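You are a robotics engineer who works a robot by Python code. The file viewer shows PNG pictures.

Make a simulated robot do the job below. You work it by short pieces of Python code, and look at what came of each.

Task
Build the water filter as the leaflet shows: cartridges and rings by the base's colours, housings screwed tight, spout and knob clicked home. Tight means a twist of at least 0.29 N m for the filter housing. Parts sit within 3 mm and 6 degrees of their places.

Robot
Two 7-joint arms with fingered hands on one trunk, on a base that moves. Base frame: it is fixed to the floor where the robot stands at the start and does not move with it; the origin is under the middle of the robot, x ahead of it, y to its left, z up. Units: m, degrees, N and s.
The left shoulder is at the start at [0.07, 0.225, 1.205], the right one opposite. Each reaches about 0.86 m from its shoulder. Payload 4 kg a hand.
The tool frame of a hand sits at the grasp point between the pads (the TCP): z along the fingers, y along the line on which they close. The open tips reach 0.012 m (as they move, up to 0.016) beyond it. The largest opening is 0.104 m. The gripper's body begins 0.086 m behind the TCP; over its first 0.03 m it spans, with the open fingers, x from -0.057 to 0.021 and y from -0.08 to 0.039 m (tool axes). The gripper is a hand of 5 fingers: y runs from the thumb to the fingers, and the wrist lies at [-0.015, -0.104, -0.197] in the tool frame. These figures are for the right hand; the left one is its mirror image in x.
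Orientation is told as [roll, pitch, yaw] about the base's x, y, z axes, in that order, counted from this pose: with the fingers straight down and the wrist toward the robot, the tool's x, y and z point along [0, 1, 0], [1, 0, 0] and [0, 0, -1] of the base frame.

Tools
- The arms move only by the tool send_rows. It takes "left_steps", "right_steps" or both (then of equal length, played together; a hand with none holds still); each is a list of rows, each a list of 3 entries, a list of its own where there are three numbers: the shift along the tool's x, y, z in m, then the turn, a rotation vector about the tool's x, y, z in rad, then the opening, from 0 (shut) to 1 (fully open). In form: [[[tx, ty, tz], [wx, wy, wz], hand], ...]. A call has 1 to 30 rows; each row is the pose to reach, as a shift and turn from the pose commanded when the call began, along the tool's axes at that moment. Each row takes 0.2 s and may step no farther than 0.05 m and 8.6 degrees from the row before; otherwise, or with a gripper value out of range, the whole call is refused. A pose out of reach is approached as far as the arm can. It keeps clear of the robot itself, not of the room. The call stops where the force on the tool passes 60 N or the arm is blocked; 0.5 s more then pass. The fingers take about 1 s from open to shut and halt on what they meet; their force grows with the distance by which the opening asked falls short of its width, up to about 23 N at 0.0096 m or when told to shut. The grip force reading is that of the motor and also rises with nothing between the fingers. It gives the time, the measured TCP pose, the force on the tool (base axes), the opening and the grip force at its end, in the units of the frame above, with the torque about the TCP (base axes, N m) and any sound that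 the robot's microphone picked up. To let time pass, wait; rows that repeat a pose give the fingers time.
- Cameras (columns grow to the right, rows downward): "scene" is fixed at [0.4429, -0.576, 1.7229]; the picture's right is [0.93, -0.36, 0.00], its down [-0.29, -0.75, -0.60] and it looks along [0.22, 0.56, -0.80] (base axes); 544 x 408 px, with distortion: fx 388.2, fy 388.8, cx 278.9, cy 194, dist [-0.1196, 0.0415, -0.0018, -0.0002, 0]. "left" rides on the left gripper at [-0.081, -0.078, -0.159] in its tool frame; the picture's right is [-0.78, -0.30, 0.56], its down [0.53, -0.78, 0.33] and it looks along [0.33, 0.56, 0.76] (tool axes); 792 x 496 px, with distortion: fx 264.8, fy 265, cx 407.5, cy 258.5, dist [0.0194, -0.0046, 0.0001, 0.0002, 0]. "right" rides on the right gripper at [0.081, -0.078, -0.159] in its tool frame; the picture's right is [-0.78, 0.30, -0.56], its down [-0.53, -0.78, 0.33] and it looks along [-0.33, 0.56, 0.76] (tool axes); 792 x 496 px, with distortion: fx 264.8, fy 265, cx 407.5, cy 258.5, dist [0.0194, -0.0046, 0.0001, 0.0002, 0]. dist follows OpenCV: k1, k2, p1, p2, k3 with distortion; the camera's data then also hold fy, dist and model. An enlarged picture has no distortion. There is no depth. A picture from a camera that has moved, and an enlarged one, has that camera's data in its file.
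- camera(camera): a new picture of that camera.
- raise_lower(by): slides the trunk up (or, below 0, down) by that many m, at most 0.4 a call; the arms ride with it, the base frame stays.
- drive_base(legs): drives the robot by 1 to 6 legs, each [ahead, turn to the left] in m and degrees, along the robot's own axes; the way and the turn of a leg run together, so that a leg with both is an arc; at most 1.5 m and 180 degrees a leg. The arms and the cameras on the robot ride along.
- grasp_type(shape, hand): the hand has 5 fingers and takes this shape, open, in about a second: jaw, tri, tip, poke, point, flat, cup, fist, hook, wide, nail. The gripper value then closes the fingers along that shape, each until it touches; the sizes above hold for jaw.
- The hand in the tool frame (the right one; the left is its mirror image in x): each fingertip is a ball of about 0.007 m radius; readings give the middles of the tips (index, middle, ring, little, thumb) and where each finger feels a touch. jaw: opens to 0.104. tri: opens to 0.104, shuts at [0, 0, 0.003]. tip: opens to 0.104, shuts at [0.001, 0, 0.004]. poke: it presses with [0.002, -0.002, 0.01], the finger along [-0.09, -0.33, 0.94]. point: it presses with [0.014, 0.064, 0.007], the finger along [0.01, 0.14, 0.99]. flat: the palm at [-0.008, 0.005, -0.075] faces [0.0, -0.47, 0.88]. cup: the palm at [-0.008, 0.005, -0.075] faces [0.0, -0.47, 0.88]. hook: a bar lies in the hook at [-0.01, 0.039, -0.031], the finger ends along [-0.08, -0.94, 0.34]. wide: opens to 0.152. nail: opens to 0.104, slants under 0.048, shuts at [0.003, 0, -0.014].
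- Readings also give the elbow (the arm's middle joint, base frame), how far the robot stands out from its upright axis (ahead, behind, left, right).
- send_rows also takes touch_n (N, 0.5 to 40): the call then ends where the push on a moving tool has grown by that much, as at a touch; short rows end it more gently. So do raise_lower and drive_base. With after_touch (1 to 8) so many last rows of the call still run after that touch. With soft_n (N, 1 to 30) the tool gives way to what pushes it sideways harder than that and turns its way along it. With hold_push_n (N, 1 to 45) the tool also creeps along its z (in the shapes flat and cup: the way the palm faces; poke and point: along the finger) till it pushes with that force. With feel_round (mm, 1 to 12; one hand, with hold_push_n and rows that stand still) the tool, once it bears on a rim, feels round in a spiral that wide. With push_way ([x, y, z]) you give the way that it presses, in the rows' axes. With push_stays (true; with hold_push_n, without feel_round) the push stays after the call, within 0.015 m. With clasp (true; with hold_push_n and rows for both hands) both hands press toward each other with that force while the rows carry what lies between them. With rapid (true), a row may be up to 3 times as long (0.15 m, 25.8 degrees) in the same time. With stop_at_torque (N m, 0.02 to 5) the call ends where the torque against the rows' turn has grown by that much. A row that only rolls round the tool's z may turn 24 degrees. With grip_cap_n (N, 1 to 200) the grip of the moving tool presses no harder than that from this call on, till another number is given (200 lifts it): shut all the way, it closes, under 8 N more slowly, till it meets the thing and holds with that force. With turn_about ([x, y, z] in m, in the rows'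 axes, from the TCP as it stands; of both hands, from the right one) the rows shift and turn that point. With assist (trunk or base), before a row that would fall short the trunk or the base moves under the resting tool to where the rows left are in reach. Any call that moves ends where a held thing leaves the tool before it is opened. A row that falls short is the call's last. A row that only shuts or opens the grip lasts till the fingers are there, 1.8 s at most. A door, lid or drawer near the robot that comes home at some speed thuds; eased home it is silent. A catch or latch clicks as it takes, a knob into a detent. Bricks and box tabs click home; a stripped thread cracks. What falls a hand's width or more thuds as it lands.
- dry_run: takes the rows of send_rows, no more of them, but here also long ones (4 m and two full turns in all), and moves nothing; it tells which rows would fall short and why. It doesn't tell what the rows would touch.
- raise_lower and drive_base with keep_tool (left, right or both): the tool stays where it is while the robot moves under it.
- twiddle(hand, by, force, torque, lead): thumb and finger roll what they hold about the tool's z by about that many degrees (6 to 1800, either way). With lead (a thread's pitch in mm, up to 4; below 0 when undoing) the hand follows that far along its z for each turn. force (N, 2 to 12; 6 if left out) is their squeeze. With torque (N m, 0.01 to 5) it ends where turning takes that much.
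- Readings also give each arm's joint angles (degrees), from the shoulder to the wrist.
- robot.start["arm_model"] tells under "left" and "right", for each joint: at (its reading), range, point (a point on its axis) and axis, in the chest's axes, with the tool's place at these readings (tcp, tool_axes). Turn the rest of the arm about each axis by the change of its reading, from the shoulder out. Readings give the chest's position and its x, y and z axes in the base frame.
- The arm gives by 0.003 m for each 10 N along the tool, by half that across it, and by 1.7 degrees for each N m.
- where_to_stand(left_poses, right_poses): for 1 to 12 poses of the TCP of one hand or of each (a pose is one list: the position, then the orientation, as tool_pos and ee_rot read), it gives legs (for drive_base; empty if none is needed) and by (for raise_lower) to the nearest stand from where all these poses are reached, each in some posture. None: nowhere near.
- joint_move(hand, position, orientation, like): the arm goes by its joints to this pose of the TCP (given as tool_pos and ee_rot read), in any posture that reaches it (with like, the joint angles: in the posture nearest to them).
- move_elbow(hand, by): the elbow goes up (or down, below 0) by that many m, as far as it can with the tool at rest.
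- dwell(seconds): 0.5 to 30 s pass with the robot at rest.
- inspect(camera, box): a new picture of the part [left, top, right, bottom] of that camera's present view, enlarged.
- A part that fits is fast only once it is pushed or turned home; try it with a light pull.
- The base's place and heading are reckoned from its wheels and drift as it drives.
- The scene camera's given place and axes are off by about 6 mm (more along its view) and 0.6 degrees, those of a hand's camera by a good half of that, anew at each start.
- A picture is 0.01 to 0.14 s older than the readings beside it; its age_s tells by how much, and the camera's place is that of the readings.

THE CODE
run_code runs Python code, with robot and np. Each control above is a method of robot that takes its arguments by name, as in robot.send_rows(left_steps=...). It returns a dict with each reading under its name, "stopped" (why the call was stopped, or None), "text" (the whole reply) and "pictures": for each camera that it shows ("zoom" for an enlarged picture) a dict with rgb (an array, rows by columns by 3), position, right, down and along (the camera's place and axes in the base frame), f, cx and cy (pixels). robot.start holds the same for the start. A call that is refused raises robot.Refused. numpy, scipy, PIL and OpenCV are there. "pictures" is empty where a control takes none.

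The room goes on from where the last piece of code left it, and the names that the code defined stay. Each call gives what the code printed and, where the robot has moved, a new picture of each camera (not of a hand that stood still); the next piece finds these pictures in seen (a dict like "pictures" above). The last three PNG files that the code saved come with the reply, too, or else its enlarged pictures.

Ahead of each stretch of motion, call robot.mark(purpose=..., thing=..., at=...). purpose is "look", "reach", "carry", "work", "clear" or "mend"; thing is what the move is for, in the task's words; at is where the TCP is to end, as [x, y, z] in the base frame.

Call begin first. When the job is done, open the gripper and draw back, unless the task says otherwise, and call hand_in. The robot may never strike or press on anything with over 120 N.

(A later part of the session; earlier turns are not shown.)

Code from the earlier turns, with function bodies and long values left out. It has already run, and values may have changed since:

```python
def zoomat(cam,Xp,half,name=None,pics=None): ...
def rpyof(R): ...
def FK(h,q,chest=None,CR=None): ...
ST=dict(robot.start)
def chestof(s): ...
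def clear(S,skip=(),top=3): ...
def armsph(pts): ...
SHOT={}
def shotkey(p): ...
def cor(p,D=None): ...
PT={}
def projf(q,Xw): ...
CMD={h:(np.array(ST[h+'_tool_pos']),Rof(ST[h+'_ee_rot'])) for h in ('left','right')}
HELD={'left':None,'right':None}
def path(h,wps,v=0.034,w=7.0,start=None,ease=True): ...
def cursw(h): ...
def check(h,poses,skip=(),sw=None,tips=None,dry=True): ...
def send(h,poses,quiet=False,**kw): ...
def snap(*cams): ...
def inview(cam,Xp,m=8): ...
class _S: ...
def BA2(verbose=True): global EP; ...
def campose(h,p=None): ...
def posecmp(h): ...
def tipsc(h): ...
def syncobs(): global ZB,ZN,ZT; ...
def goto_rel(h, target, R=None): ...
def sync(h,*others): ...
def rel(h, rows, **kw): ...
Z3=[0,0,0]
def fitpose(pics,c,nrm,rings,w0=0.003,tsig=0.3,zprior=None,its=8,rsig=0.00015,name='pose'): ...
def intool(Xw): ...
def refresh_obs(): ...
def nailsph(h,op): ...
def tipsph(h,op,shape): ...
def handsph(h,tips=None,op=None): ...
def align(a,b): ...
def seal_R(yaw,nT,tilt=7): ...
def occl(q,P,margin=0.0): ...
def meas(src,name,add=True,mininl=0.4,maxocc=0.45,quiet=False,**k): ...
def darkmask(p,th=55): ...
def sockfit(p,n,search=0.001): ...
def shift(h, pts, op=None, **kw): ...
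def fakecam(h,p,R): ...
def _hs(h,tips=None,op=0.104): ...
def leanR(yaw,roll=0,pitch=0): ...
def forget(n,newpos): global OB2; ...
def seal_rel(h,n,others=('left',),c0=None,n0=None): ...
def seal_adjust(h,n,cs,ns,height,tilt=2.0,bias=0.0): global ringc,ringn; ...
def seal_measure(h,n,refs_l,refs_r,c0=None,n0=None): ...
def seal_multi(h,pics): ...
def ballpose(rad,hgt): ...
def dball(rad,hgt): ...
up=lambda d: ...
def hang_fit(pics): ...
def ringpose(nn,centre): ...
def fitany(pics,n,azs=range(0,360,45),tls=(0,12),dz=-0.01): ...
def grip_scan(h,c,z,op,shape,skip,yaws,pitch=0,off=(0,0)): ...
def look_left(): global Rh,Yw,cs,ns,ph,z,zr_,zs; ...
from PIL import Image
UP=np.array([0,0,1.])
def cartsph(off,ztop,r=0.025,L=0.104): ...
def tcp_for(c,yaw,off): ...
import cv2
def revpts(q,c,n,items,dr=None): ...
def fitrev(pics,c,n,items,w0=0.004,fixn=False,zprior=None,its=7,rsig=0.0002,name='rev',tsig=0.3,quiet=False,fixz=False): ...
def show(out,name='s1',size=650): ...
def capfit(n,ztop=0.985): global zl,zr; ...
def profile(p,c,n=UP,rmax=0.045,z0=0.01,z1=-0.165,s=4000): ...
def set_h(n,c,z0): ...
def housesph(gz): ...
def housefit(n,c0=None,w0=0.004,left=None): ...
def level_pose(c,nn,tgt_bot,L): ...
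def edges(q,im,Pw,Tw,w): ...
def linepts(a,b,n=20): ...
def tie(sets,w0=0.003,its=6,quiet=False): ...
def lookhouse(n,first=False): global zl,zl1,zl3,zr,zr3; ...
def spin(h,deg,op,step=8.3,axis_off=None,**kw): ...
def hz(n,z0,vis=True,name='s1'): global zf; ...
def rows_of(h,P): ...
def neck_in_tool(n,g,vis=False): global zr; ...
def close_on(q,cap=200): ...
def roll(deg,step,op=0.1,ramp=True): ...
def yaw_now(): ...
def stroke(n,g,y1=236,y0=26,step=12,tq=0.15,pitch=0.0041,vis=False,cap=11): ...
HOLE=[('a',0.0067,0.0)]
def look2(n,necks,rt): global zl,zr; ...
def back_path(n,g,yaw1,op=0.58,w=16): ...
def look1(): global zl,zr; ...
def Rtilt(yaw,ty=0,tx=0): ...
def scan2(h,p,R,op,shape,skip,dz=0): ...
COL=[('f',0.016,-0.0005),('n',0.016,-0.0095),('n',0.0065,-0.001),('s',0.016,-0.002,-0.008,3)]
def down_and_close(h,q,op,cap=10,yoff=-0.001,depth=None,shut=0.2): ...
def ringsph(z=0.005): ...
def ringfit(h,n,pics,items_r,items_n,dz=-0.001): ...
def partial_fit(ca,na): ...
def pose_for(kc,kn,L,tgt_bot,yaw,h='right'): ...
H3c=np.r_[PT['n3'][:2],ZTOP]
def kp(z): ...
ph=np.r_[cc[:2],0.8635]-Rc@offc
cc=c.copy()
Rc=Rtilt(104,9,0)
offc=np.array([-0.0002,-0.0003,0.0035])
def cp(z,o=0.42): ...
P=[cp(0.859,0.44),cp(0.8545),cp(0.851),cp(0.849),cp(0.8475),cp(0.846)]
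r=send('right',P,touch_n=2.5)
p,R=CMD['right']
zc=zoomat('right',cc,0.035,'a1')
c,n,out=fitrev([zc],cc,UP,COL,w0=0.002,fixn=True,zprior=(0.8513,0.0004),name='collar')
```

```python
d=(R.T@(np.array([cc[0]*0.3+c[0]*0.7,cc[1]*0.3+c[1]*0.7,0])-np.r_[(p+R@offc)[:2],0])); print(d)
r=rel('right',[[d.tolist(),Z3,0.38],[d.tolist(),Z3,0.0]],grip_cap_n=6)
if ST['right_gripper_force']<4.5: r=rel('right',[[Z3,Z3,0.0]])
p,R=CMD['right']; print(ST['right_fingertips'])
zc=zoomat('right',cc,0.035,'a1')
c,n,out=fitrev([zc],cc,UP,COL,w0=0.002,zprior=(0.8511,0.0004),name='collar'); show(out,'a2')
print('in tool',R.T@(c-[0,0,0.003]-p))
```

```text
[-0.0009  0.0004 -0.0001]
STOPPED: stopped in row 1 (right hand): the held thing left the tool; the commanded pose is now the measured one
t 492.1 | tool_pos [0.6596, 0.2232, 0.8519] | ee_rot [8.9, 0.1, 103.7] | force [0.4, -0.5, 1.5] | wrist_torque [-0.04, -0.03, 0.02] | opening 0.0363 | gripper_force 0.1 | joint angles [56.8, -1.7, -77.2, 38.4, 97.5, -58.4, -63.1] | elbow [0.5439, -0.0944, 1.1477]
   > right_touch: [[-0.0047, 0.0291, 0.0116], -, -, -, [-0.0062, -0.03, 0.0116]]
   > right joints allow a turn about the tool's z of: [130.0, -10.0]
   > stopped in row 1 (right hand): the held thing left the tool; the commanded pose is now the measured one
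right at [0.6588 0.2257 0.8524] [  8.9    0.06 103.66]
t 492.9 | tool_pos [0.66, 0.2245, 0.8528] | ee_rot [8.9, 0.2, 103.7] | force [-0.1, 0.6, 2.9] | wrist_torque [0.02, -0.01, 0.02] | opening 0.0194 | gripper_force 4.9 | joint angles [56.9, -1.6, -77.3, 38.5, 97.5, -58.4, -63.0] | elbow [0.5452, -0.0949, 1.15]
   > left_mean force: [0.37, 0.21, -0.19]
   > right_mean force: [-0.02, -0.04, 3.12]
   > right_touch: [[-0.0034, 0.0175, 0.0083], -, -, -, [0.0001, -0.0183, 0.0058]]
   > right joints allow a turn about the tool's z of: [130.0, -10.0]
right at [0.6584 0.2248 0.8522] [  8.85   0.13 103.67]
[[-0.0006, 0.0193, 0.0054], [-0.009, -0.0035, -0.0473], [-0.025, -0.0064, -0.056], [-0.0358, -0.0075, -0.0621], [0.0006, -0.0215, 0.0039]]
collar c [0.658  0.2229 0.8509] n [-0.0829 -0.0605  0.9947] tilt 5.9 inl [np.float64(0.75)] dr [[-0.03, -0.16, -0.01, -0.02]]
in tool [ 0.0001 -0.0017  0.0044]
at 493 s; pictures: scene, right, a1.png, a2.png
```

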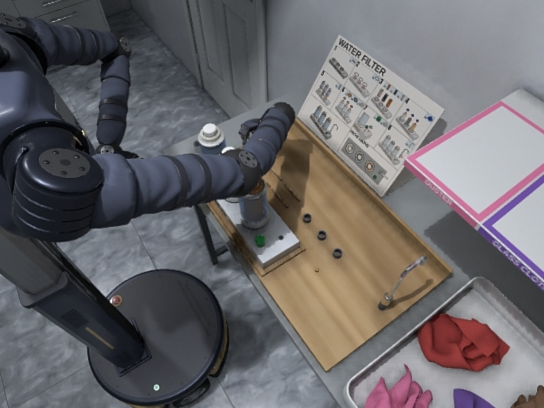

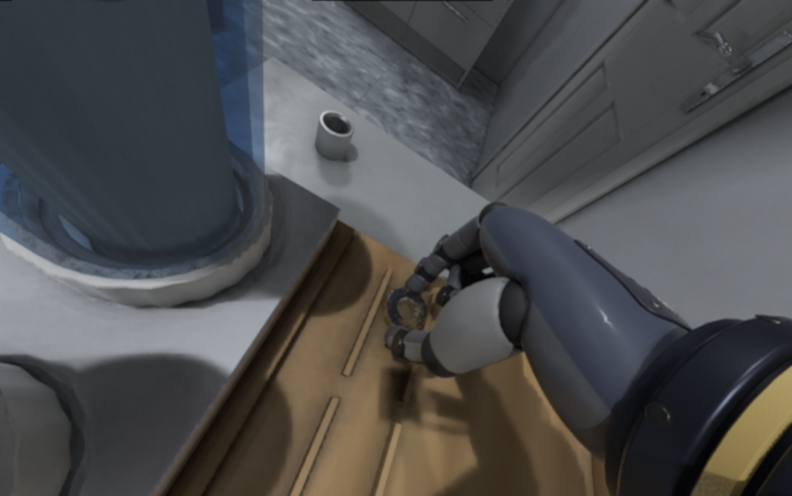

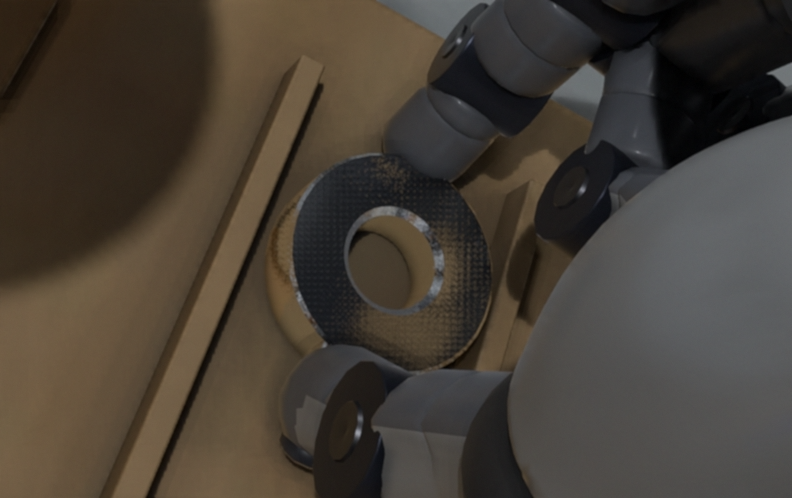

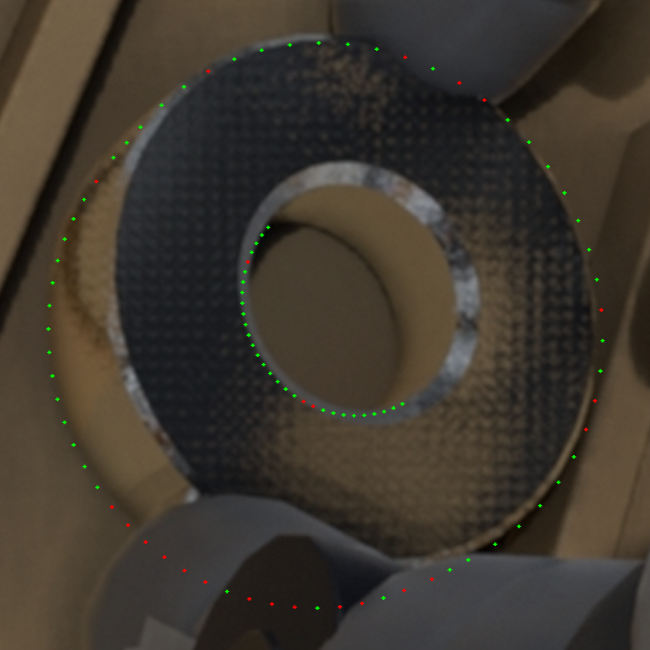

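```python
COL2=[('f',0.0158,-0.0006),('n',0.0156,-0.0096),('n',0.0152,0.0),('f',0.0074,0.0),('n',0.0065,-0.001),('f',0.0065,-0.0092)]
c,n,out=fitrev([zc],cc+[0.0005,-0.001,0],UP,COL2,w0=0.001,zprior=(0.8511,0.0004),name='collar'); show(out,'a2')
kc,kn=R.T@(c-p),R.T@n; print(kc,kn)
HELD['right']=np.array([[kc[0]+0.011*np.cos(a),kc[1]+0.011*np.sin(a),kc[2]+0.005,0.0055] for a in np.arange(0,6.28,0.785)])
Rh=Rtilt(48,9,0); kn0=R.T@UP
ph=np.r_[PT['hole'][:2],0.880+0.010+0.007]-Rh@kc
P=path('right',[(p+[0,0,0.03],R),([0.690,0.16,0.925],Rtilt(100,9)),([0.715,0.02,0.945],Rtilt(85,9)),([0.69,-0.10,0.94],Rtilt(60,9)),(ph+[0.008,-0.002,0.02],Rtilt(49,9)),(ph,Rh)],v=0.03)
P=[(p+[0,0,0.005],R,0.0)]+P
for q in P[:5]: print(q[0])
check('right',P,skip=('table','collar'),sw=-66)
```

```text
collar c [0.6581 0.2235 0.8512] n [-0.0323 -0.0122  0.9994] tilt 2.0 inl [np.float64(0.78)] dr [[-0.16, -0.09, 0.01, 0.32, 0.19, 0.26]]
[ 0.0004 -0.0011  0.0011] [ 0.1877 -0.0065 -0.9822]
[0.6584 0.2248 0.8572]
[0.6584 0.2248 0.8666]
[0.6611 0.2201 0.8939]
[0.6727 0.1992 0.9098]
[0.6844 0.1751 0.9203]
19 rows; clearance: [('held', 'rails', 0.0024, 0, 0), ('held', 'base', 0.0048, 18, 4), ('hand', 'rails', 0.0061, 0, 25), ('hand', 'base', 0.008, 18, 25), ('arm', 'H3', 0.0229, 0, 10), ('held', 'knob', 0.0233, 18, 7)]
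end q [  3.  52. -24. 111.  59. -51.  -4.]
dry: every row is in reach
right fingertips at the last pose, as now bent (base frame): [[0.644, -0.096, 0.893], [0.64, -0.125, 0.943], [0.651, -0.139, 0.95], [0.659, -0.148, 0.954], [0.615, -0.127, 0.894]]
at 493 s; pictures: scene, a2.png
```

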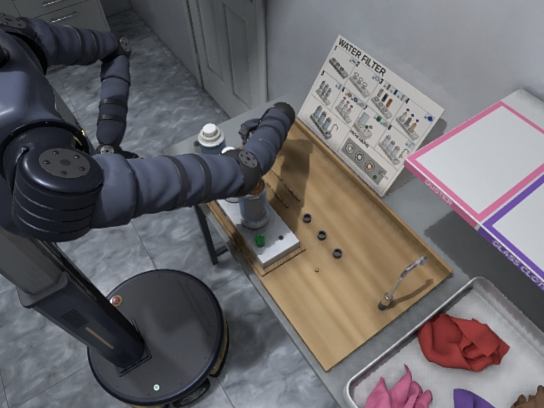

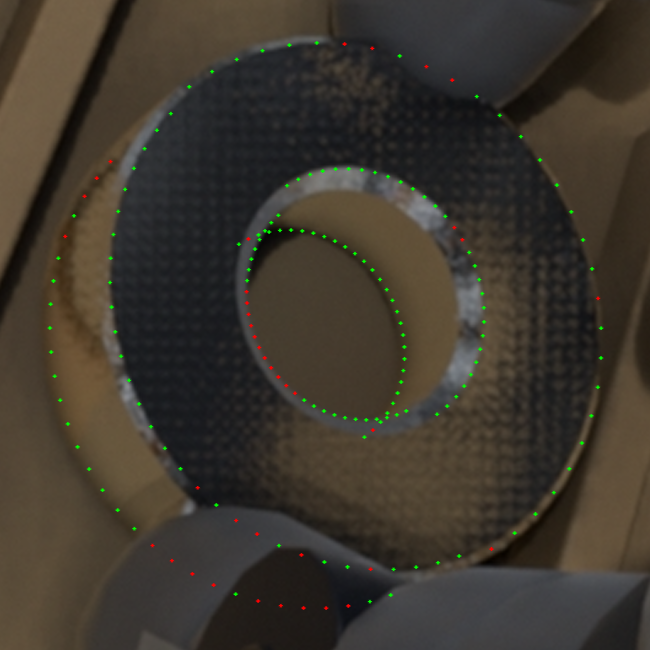

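```python
robot.mark(purpose='carry',thing='metal collar',at=[0.6293,-0.111,0.892])
r=send('right',[(p+[0,0,0.005],R,0.0),(p+[0,0,0.013],R,0.0)])
sync('right'); p,R=CMD['right']; print(ST['right_fingertips'],r.get('right_touch'))
zc=zoomat('right',p+R@kc,0.035,'a1')
c,n,out=fitrev([zc],p+R@kc,R@kn,COL2,w0=0.0015,zprior=((p+R@kc)[2],0.001),name='collar'); show(out,'a2')
print(R.T@(c-p),R.T@n)
```

```text
t 493.8 | tool_pos [0.6608, 0.2229, 0.865] | ee_rot [8.9, 0.2, 103.7] | force [-0.7, 0.0, -0.2] | wrist_torque [0.01, 0.03, -0.01] | opening 0.0215 | gripper_force 5.6 | joint angles [57.5, 0.0, -77.4, 42.2, 96.8, -58.8, -60.2] | elbow [0.5507, -0.1026, 1.1512]
   > right_touch: [[-0.0006, 0.0139, 0.004], -, -, -, [0.0011, -0.0162, 0.0032]]
   > right joints allow a turn about the tool's z of: [130.0, -10.0]
   cmd [0.6584 0.2248 0.8652] [  8.85   0.13 103.67]
right at [0.6588 0.2237 0.8641] [  8.9    0.13 103.52]
[[-0.0006, 0.0192, 0.005], [-0.0087, -0.0027, -0.0555], [-0.0255, -0.0075, -0.0619], [-0.036, -0.0068, -0.068], [0.0004, -0.0223, 0.0032]] [[-0.0006, 0.0139, 0.004], None, None, None, [0.0011, -0.0162, 0.0032]]
collar c [0.6583 0.2219 0.8643] n [-0.0049  0.009   0.9999] tilt 0.6 inl [np.float64(0.77)] dr [[-0.22, 0.14, -0.02, 0.38, 0.13, 0.15]]
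[ 0.0009 -0.0017 -0.    ] [ 0.1573  0.0076 -0.9875]
at 494 s; pictures: scene, right, a1.png, a2.png
```

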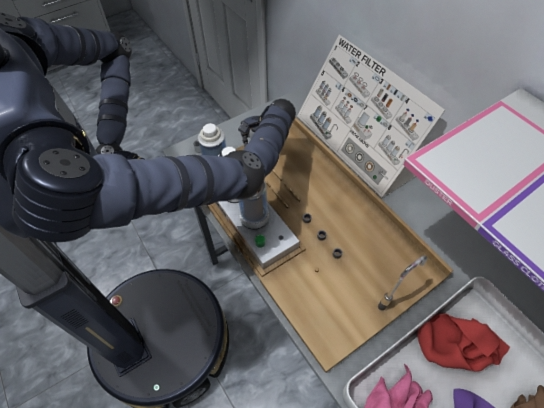

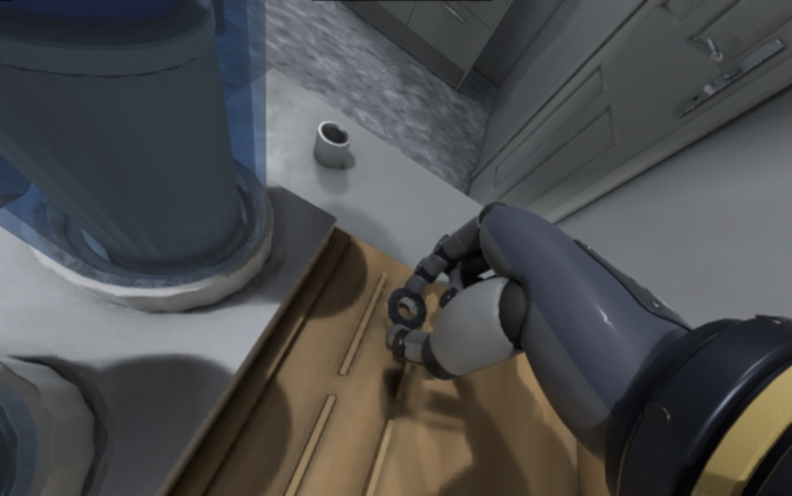

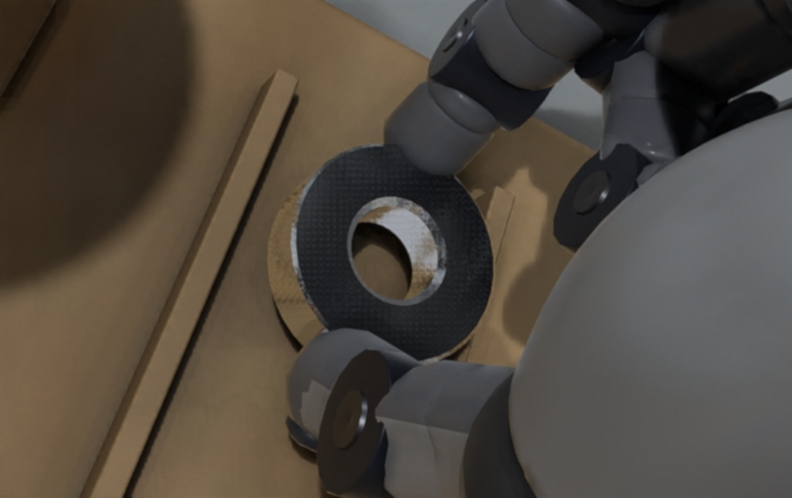

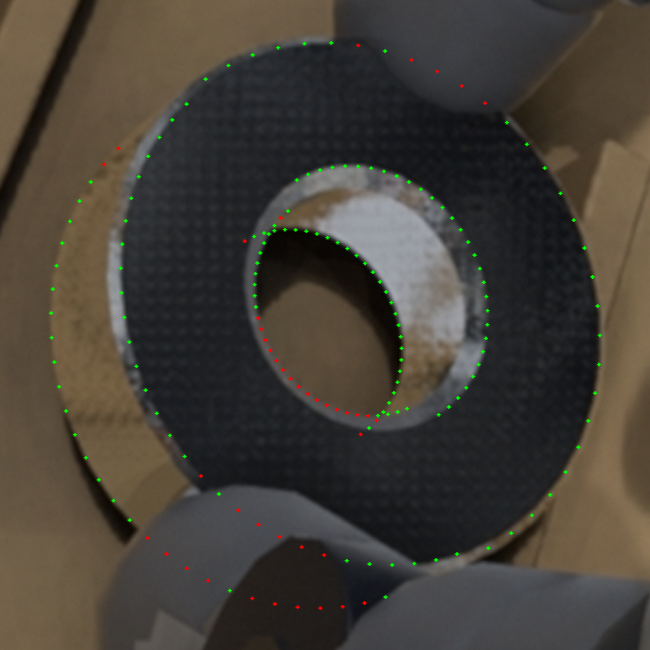

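```python
kc,kn=R.T@(c-p),R.T@n
Rh=Rtilt(48,9,0)
ph=np.r_[PT['hole'][:2],0.880+0.010+0.008]-Rh@kc
P=path('right',[(p+[0.002,-0.004,0.022],R),([0.690,0.16,0.925],Rtilt(100,9)),([0.715,0.02,0.945],Rtilt(85,9)),([0.69,-0.10,0.94],Rtilt(60,9)),(ph+[0.008,-0.002,0.02],Rtilt(49,9)),(ph,Rh)],v=0.03)
check('right',P,skip=('table','collar'),sw=-66,dry=False)
r=send('right',P)
sync('right','left','scene'); p,R=CMD['right']; print(ST['right_fingertips'],r.get('right_touch'))
X=np.r_[PT['hole'][:2],0.889]
zc=zoomat('right',X,0.03,'a1'); zl6=zoomat('left',X+[-0.01,0,0],0.03,'a3')
c,n,out=fitrev([zc],p+R@kc,R@kn,COL2,w0=0.0015,zprior=((p+R@kc)[2],0.0005),name='collar'); show(out,'a2')
print(R.T@(c-p),R.T@n)
```

```text
17 rows; clearance: [('held', 'base', 0.0045, 16, 4), ('hand', 'base', 0.0077, 16, 25), ('held', 'rails', 0.0119, 0, 4), ('hand', 'rails', 0.0174, 0, 25), ('held', 'knob', 0.0238, 16, 7), ('hand', 'knob', 0.0263, 16, 31)]
end q [  3.  52. -24. 111.  59. -51.  -4.]
t 497.6 | tool_pos [0.6312, -0.1085, 0.9] | ee_rot [9.2, 0.1, 48.2] | force [-0.2, 0.0, -0.9] | wrist_torque [0.03, -0.02, 0.0] | opening 0.0214 | gripper_force 6.0 | joint angles [38.7, 67.7, -73.7, 111.4, 60.1, -30.2, 14.8] | elbow [0.441, -0.4532, 1.2163]
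   > right_touch: [[-0.0012, 0.0136, 0.0038], -, -, -, [0.0009, -0.0161, 0.0032]]
   > right joints allow a turn about the tool's z of: [150.0, 0.0]
   cmd [ 0.6309 -0.1104  0.8978] [ 9.  0. 48.]
right at [ 0.63   -0.1078  0.9004] [ 9.21  0.06 48.16]
[[-0.0006, 0.0192, 0.005], [-0.008, -0.0013, -0.0583], [-0.0248, -0.0034, -0.0663], [-0.0367, -0.0048, -0.0704], [-0.0002, -0.0205, 0.003]] [[-0.0012, 0.0136, 0.0038], None, None, None, [0.0009, -0.0161, 0.0032]]
collar c [ 0.6282 -0.1086  0.9006] n [-0.0133  0.0203  0.9997] tilt 1.4 inl [np.float64(0.82)] dr [[-0.2, 0.13, -0.32, 0.39, 0.3, 0.08]]
[ 0.0009 -0.0017 -0.    ] [ 0.1831  0.0052 -0.9831]
at 498 s; pictures: scene, right, a1.png, a3.png, a2.png
```

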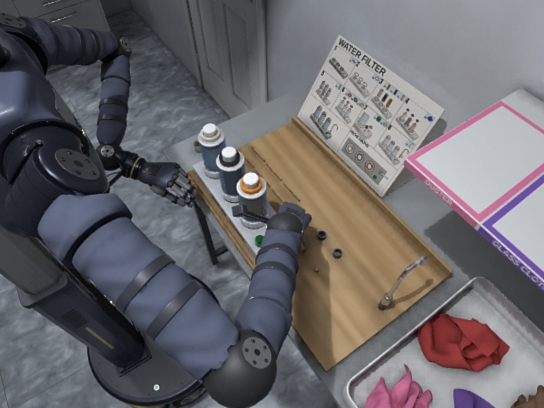

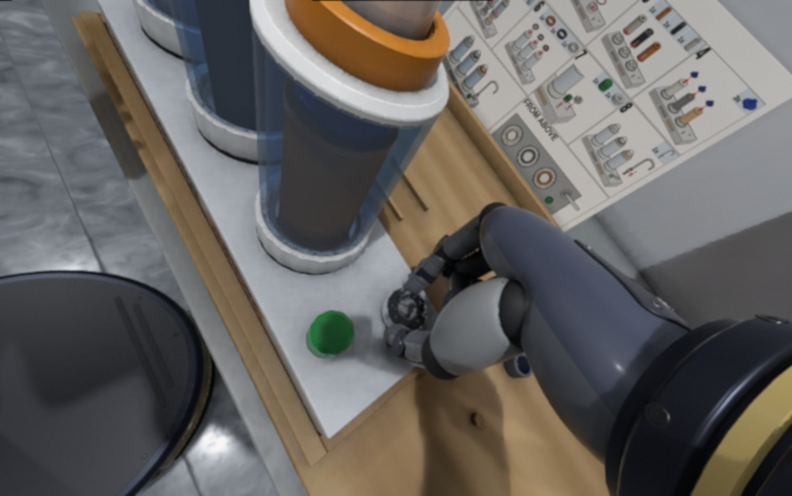

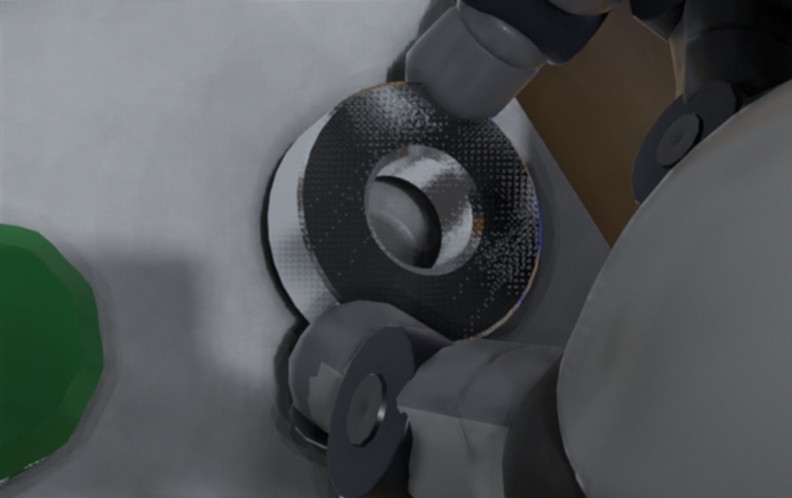

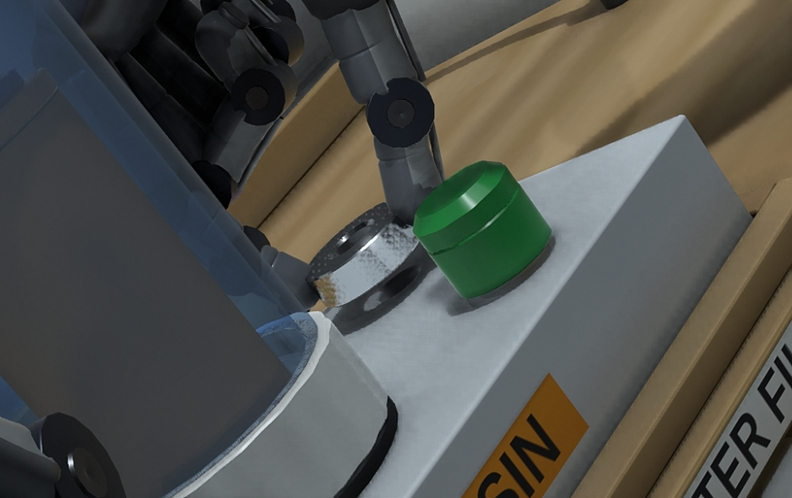

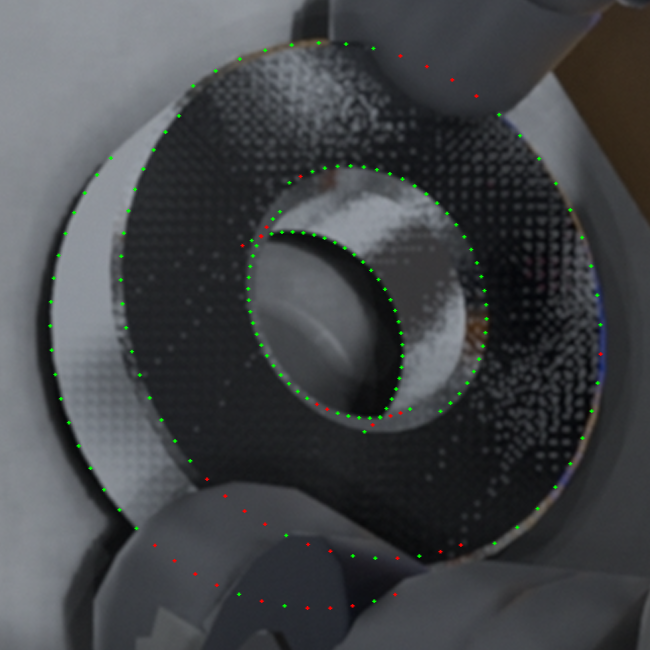

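```python
zk=zoomat('right',np.array([0.5752,-0.108,0.895]),0.02)
zr3=zoomat('right',np.array([0.5874,-0.0284,0.90]),0.05)
zl6=zoomat('left',X,0.02)
KNT=[('a',0.0100,0.0),('f',0.0128,-0.003),('n',0.013,-0.021)]
o2=tie([(zk,[(np.array([0.5752,-0.1081,0.9022]),KNT)]),(zr3,[(H3c,[('n',0.0378,-0.1565)])])],w0=0.002)
o1=tie([(zl6,[(PT['hole'],HOLE)])],w0=0.001)
COLL=[('n',0.0156,-0.0096),('n',0.0158,-0.0006),('f',0.0156,-0.0003),('a',0.0074,0.0)]
c,n,out=fitrev([zc,zl6],c,n,[COL2,COLL],w0=0.0015,name='collar'); show(o2+out[1:],'a2',500)
print('bottom',c-0.01*n,R.T@(c-p))
im=zc['rgb'].copy(); q=cor(zc); th=np.linspace(0,2*np.pi,50)
for u,v in projf(q,np.c_[PT['hole'][0]+0.0067*np.cos(th),PT['hole'][1]+0.0067*np.sin(th),np.full(50,0.880)]): cv2.circle(im,(int(u*16),int(v*16)),8,(255,0,0),-1,cv2.LINE_AA,4)
Image.fromarray(np.clip(im[140:340,290:520].astype(float)*1.6,0,255).astype(np.uint8)).resize((920,800),Image.BICUBIC).save('a1.png')
```

```text
tie [-0.18  0.03 -0.63  0.17 -0.07 -0.16] [0.93, 0.63]
tie [-0.06  0.09 -0.31  0.42  0.77  0.13] [0.54]
collar c [ 0.6272 -0.1088  0.9016] n [0.004  0.0158 0.9999] tilt 0.9 inl [np.float64(0.81), np.float64(0.39)] dr [[-0.25, 0.02, -0.27, 0.28, 0.48, 0.09], [-0.06, -0.04, 0.06, 0.07]]
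bottom [ 0.6272 -0.109   0.8916] [ 0.0016 -0.0026 -0.001 ]
at 498 s; pictures: a2.png, a1.png
```

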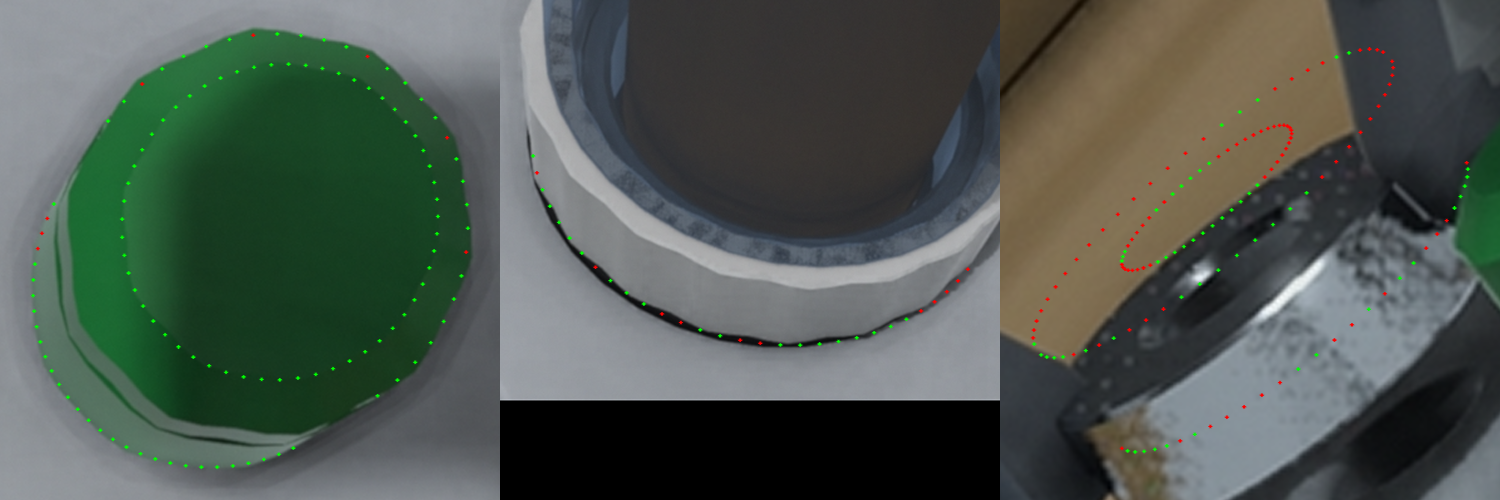

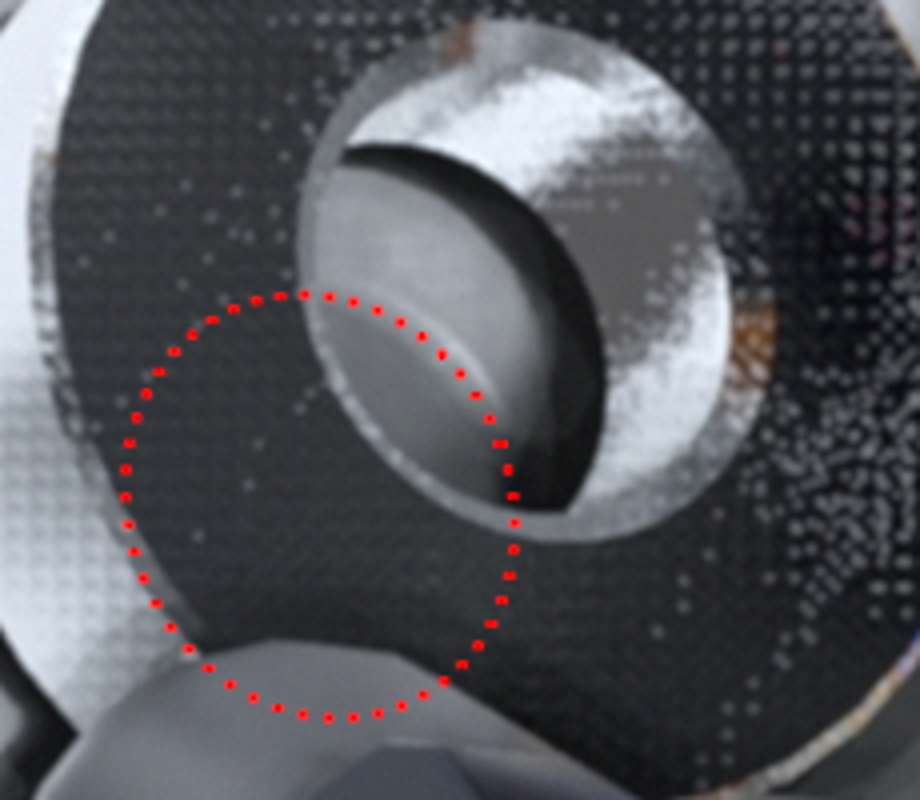

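```python
Image.fromarray(zl6['rgb']).save('a1.png')
qr=cor(zc); uv0=projf(qr,c[None])[0]
ray=c-np.array(qr['position']); ray/=np.linalg.norm(ray)
for t in (0,0.002,0.004,0.006):
    X1=c+ray*t; print(t,np.round(X1,4),projf(cor(zl6),X1[None])[0].round(1))
c2,n2,out=fitrev([zc,zl6],c+ray*0.0045,n,[COL2,COLL],w0=0.0012,name='collar',rsig=0.0004); show(out,'a2',600)
print(R.T@(c2-p),p)
```

```text
0 [ 0.6272 -0.1088  0.9016] [364.9 213.4]
0.002 [ 0.6282 -0.1086  0.8999] [366.6 219.6]
0.004 [ 0.6292 -0.1084  0.8982] [368.2 225.7]
0.006 [ 0.6301 -0.1082  0.8964] [369.8 231.8]
collar c [ 0.6293 -0.1081  0.8977] n [-0.0148  0.0456  0.9988] tilt 2.7 inl [np.float64(0.81), np.float64(0.37)] dr [[-0.01, 0.46, -0.16, 0.45, 0.55, 0.06], [0.34, 0.48, -0.35, 0.16]]
[-0.0001 -0.0006  0.0027] [ 0.63   -0.1078  0.9004]
at 498 s; pictures: a1.png, a2.png
```

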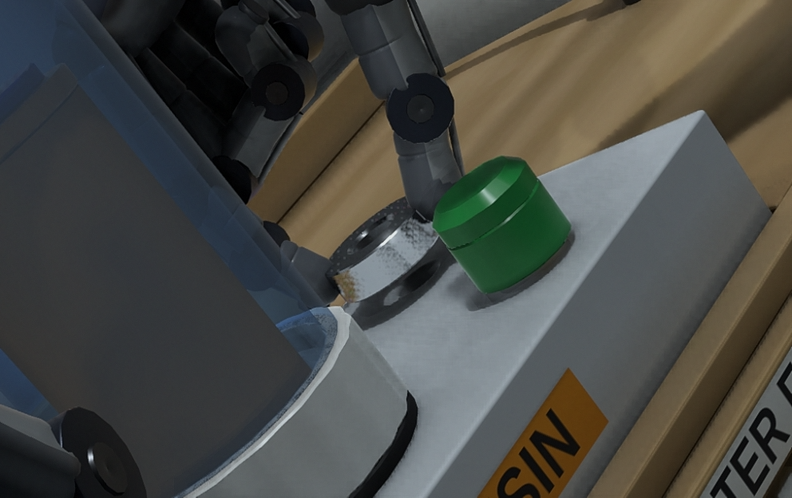

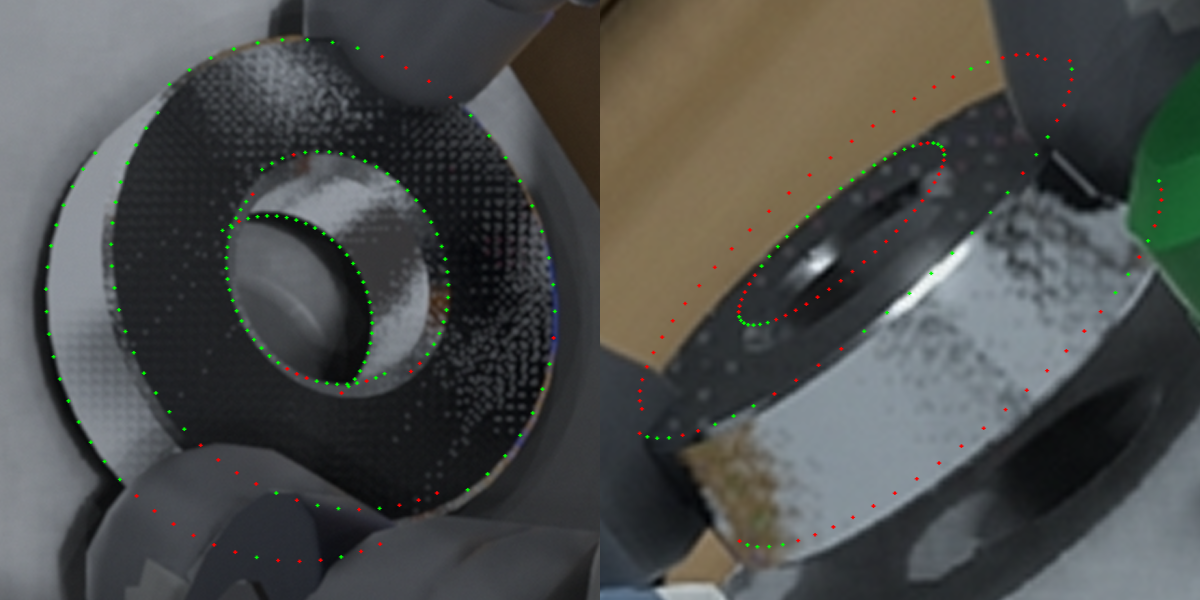

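```python
SHOT.pop(shotkey(zl6),None)
KNL=[('s',0.0129,-0.009,-0.0195,8),('n',0.013,-0.0210),('n',0.0129,-0.0075),('f',0.0100,0.0)]
print('untied hole',projf(cor(zl6),PT['hole'][None])[0].round(1))
o1=tie([(zl6,[(np.array([0.5752,-0.1081,0.9022]),KNL),(H3c,[('n',0.0378,-0.1565)])])],w0=0.003); show(o1,'a1',700)
print('tied hole',projf(cor(zl6),PT['hole'][None])[0].round(1))
for t in (0,0.002,0.004,0.006):
    X1=c+ray*t; print(t,np.round(X1,4),projf(cor(zl6),X1[None])[0].round(1))
Image.fromarray(np.clip(zl6['rgb'][180:340,310:470].astype(float)*1.5,0,255).astype(np.uint8)).resize((960,960),Image.BICUBIC).save('a2.png')
```

```text
untied hole [416.5 274.1]
tie [-0.03 -0.23 -0.27  0.73  1.   -0.78] [0.76, 0.07]
tied hole [413.2 273.1]
0 [ 0.6272 -0.1088  0.9016] [362.8 214.8]
0.002 [ 0.6282 -0.1086  0.8999] [364.5 221. ]
0.004 [ 0.6292 -0.1084  0.8982] [366.1 227.1]
0.006 [ 0.6301 -0.1082  0.8964] [367.8 233.2]
at 498 s; pictures: a1.png, a2.png
```

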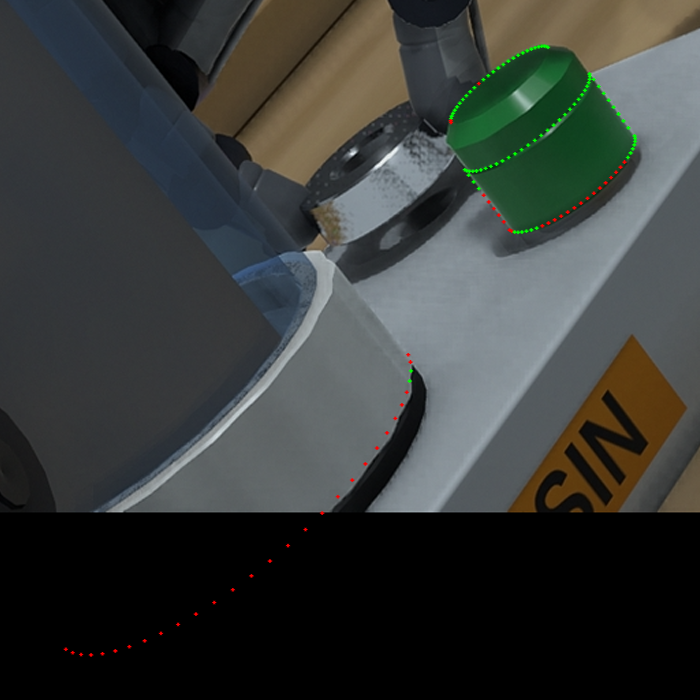

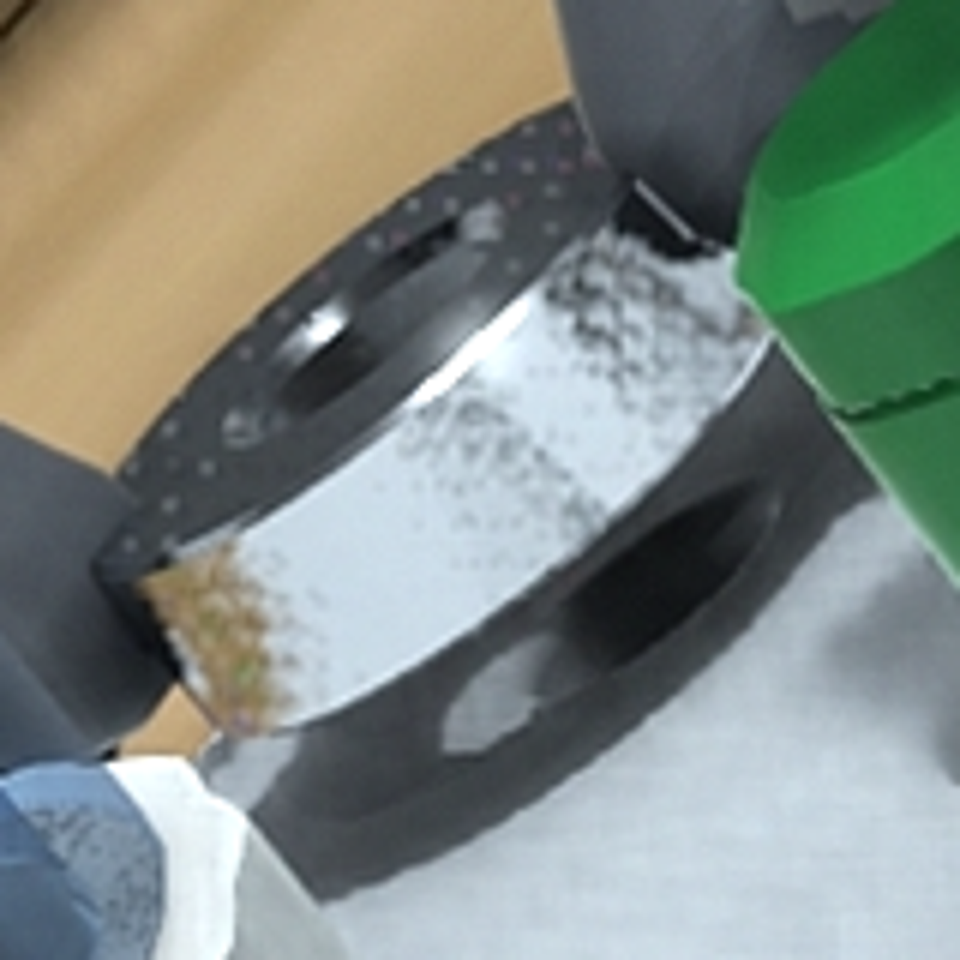

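```python
r=shift('right',[[0,-0.002,-0.003],[0,-0.0027,-0.0055],[0,-0.0027,-0.0075],[0,-0.0027,-0.009],[0,-0.0027,-0.0105],[0,-0.0027,-0.012]],touch_n=2)
snap('left'); p,R=CMD['right']; print(ST['right_fingertips'])
X=np.r_[PT['hole'][:2],0.886]
zc=zoomat('right',X,0.025,'a1'); zl6=zoomat('left',X,0.02)
Image.fromarray(np.clip(zl6['rgb'][160:360,290:490].astype(float)*1.5,0,255).astype(np.uint8)).resize((800,800),Image.BICUBIC).save('a3.png')
COL2=[('f',0.0159,-0.0006),('n',0.016,-0.0096),('n',0.0151,0.0),('f',0.0078,0.0),('n',0.007,-0.0008),('f',0.0066,-0.0092)]
c,n,out=fitrev([zc],np.r_[PT['hole'][:2],0.890],UP,COL2,w0=0.0015,zprior=(0.8902,0.0002),name='collar'); show(out,'a2')
print(R.T@(c-p))
```

```text
STOPPED: stopped in row 5 (right hand): the force on the tool changed by as much as was asked; the commanded pose now lies on the row's line, as far along as the tool got
t 499.0 | tool_pos [0.6317, -0.1138, 0.8928] | ee_rot [9.1, 0.2, 48.2] | force [-0.4, -0.3, -0.3] | wrist_torque [0.0, 0.01, 0.0] | opening 0.0214 | gripper_force 6.5 | joint angles [38.1, 67.6, -74.1, 110.2, 60.7, -29.1, 13.4] | elbow [0.4401, -0.4561, 1.2155]
   > right_touch: [[-0.0012, 0.0142, 0.0043], -, -, -, [0.0012, -0.0171, 0.0029]]
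   > right joints allow a turn about the tool's z of: [150.0, 0.0]
   > stopped in row 5 (right hand): the force on the tool changed by as much as was asked; the commanded pose now lies on the row's line, as far along as the tool got
right at [ 0.6304 -0.1117  0.8929] [ 9.04  0.14 48.16]
[[-0.0006, 0.0192, 0.005], [-0.0084, -0.0026, -0.0587], [-0.0248, -0.0034, -0.0663], [-0.0367, -0.0048, -0.0704], [-0.0006, -0.0224, 0.0029]]
collar c [ 0.6301 -0.1122  0.8902] n [-0.0317  0.029   0.9991] tilt 2.5 inl [np.float64(0.79)] dr [[-0.06, -0.13, -0.06, 0.05, 0.12, 0.06]]
[-0.0005 -0.0005  0.0027]
at 499 s; pictures: scene, right, a1.png, a3.png, a2.png
```

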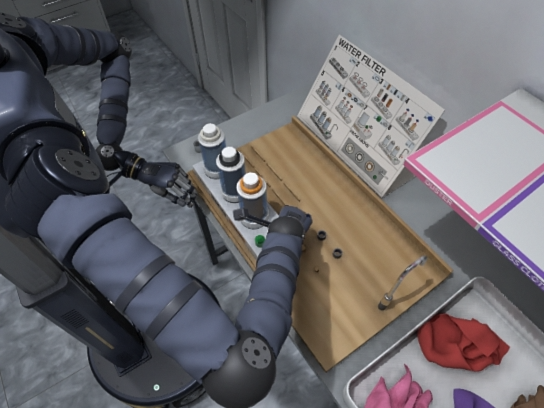

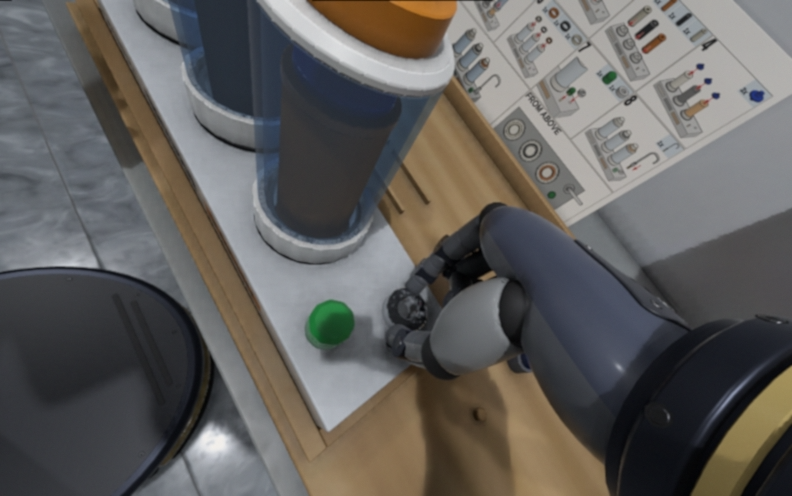

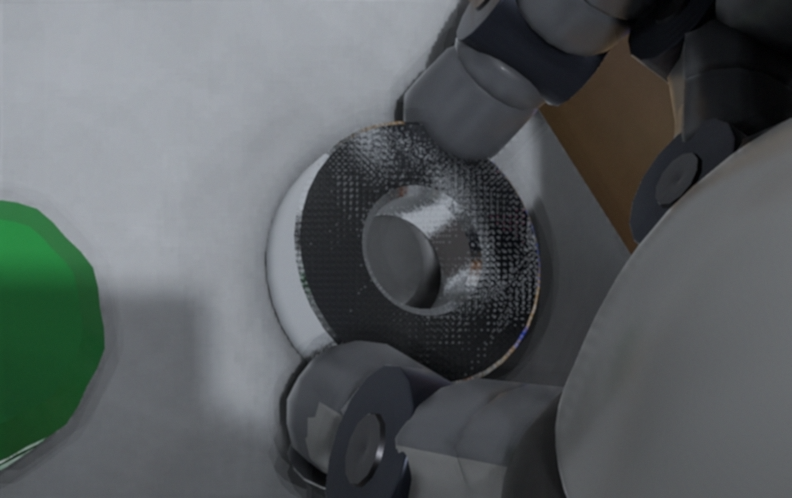

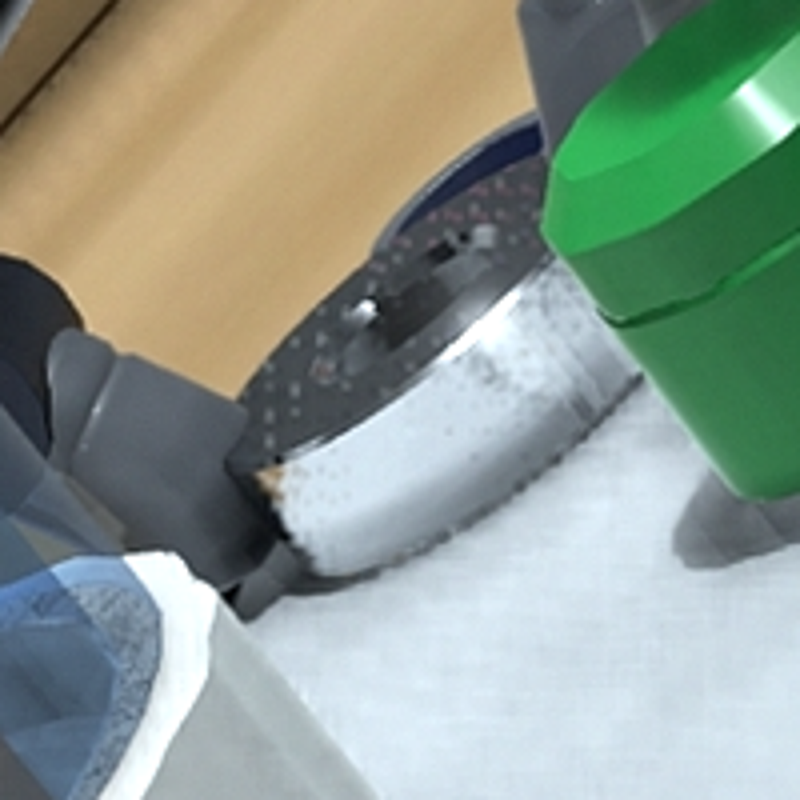

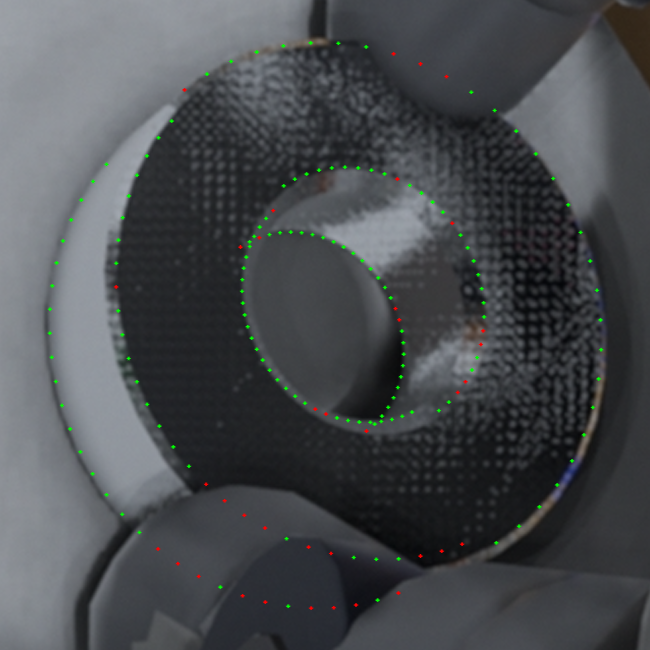

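```python
zk=zoomat('right',np.array([0.5752,-0.108,0.895]),0.02)
zr3=zoomat('right',np.array([0.5874,-0.0284,0.90]),0.05)
o2=tie([(zk,[(np.array([0.5752,-0.1081,0.9022]),KNT)]),(zr3,[(H3c,[('n',0.0378,-0.1565)])])],w0=0.002)
c,n,out=fitrev([zc],c,UP,COL2,w0=0.0012,zprior=(0.8902,0.0002),name='collar',tsig=0.02)
print('bottom',c-0.01*n)
avg=np.mean([zoomat('right',X,0.025)['rgb'].astype(float) for _ in range(4)],0)
im=np.clip((avg-20)*2.6,0,255).astype(np.uint8); q=cor(zc)
big=cv2.resize(im[170:330,340:500],(880,880),interpolation=cv2.INTER_CUBIC); b2=big.copy()
for ctr,rr,col in ((PT['hole'],0.0067,(255,0,0)),(c-0.01*n,0.0066,(0,255,0))):
    for u,v in projf(q,np.c_[ctr[0]+rr*np.cos(th),ctr[1]+rr*np.sin(th),np.full(50,0.880)]): cv2.circle(b2,(int((u-340+.5)*5.5),int((v-170+.5)*5.5)),2,col,-1,cv2.LINE_AA)
Image.fromarray(np.hstack([big,b2])).save('a1.png')
```

```text
tie [-0.12 -0.61 -0.99 -0.75  0.   -0.38] [0.95, 0.73]
collar c [ 0.6295 -0.1132  0.8902] n [-0.0158  0.0155  0.9998] tilt 1.3 inl [np.float64(0.79)] dr [[-0.12, -0.22, 0.04, 0.03, 0.24, 0.1]]
bottom [ 0.6297 -0.1133  0.8802]
at 499 s; pictures: a1.png
```

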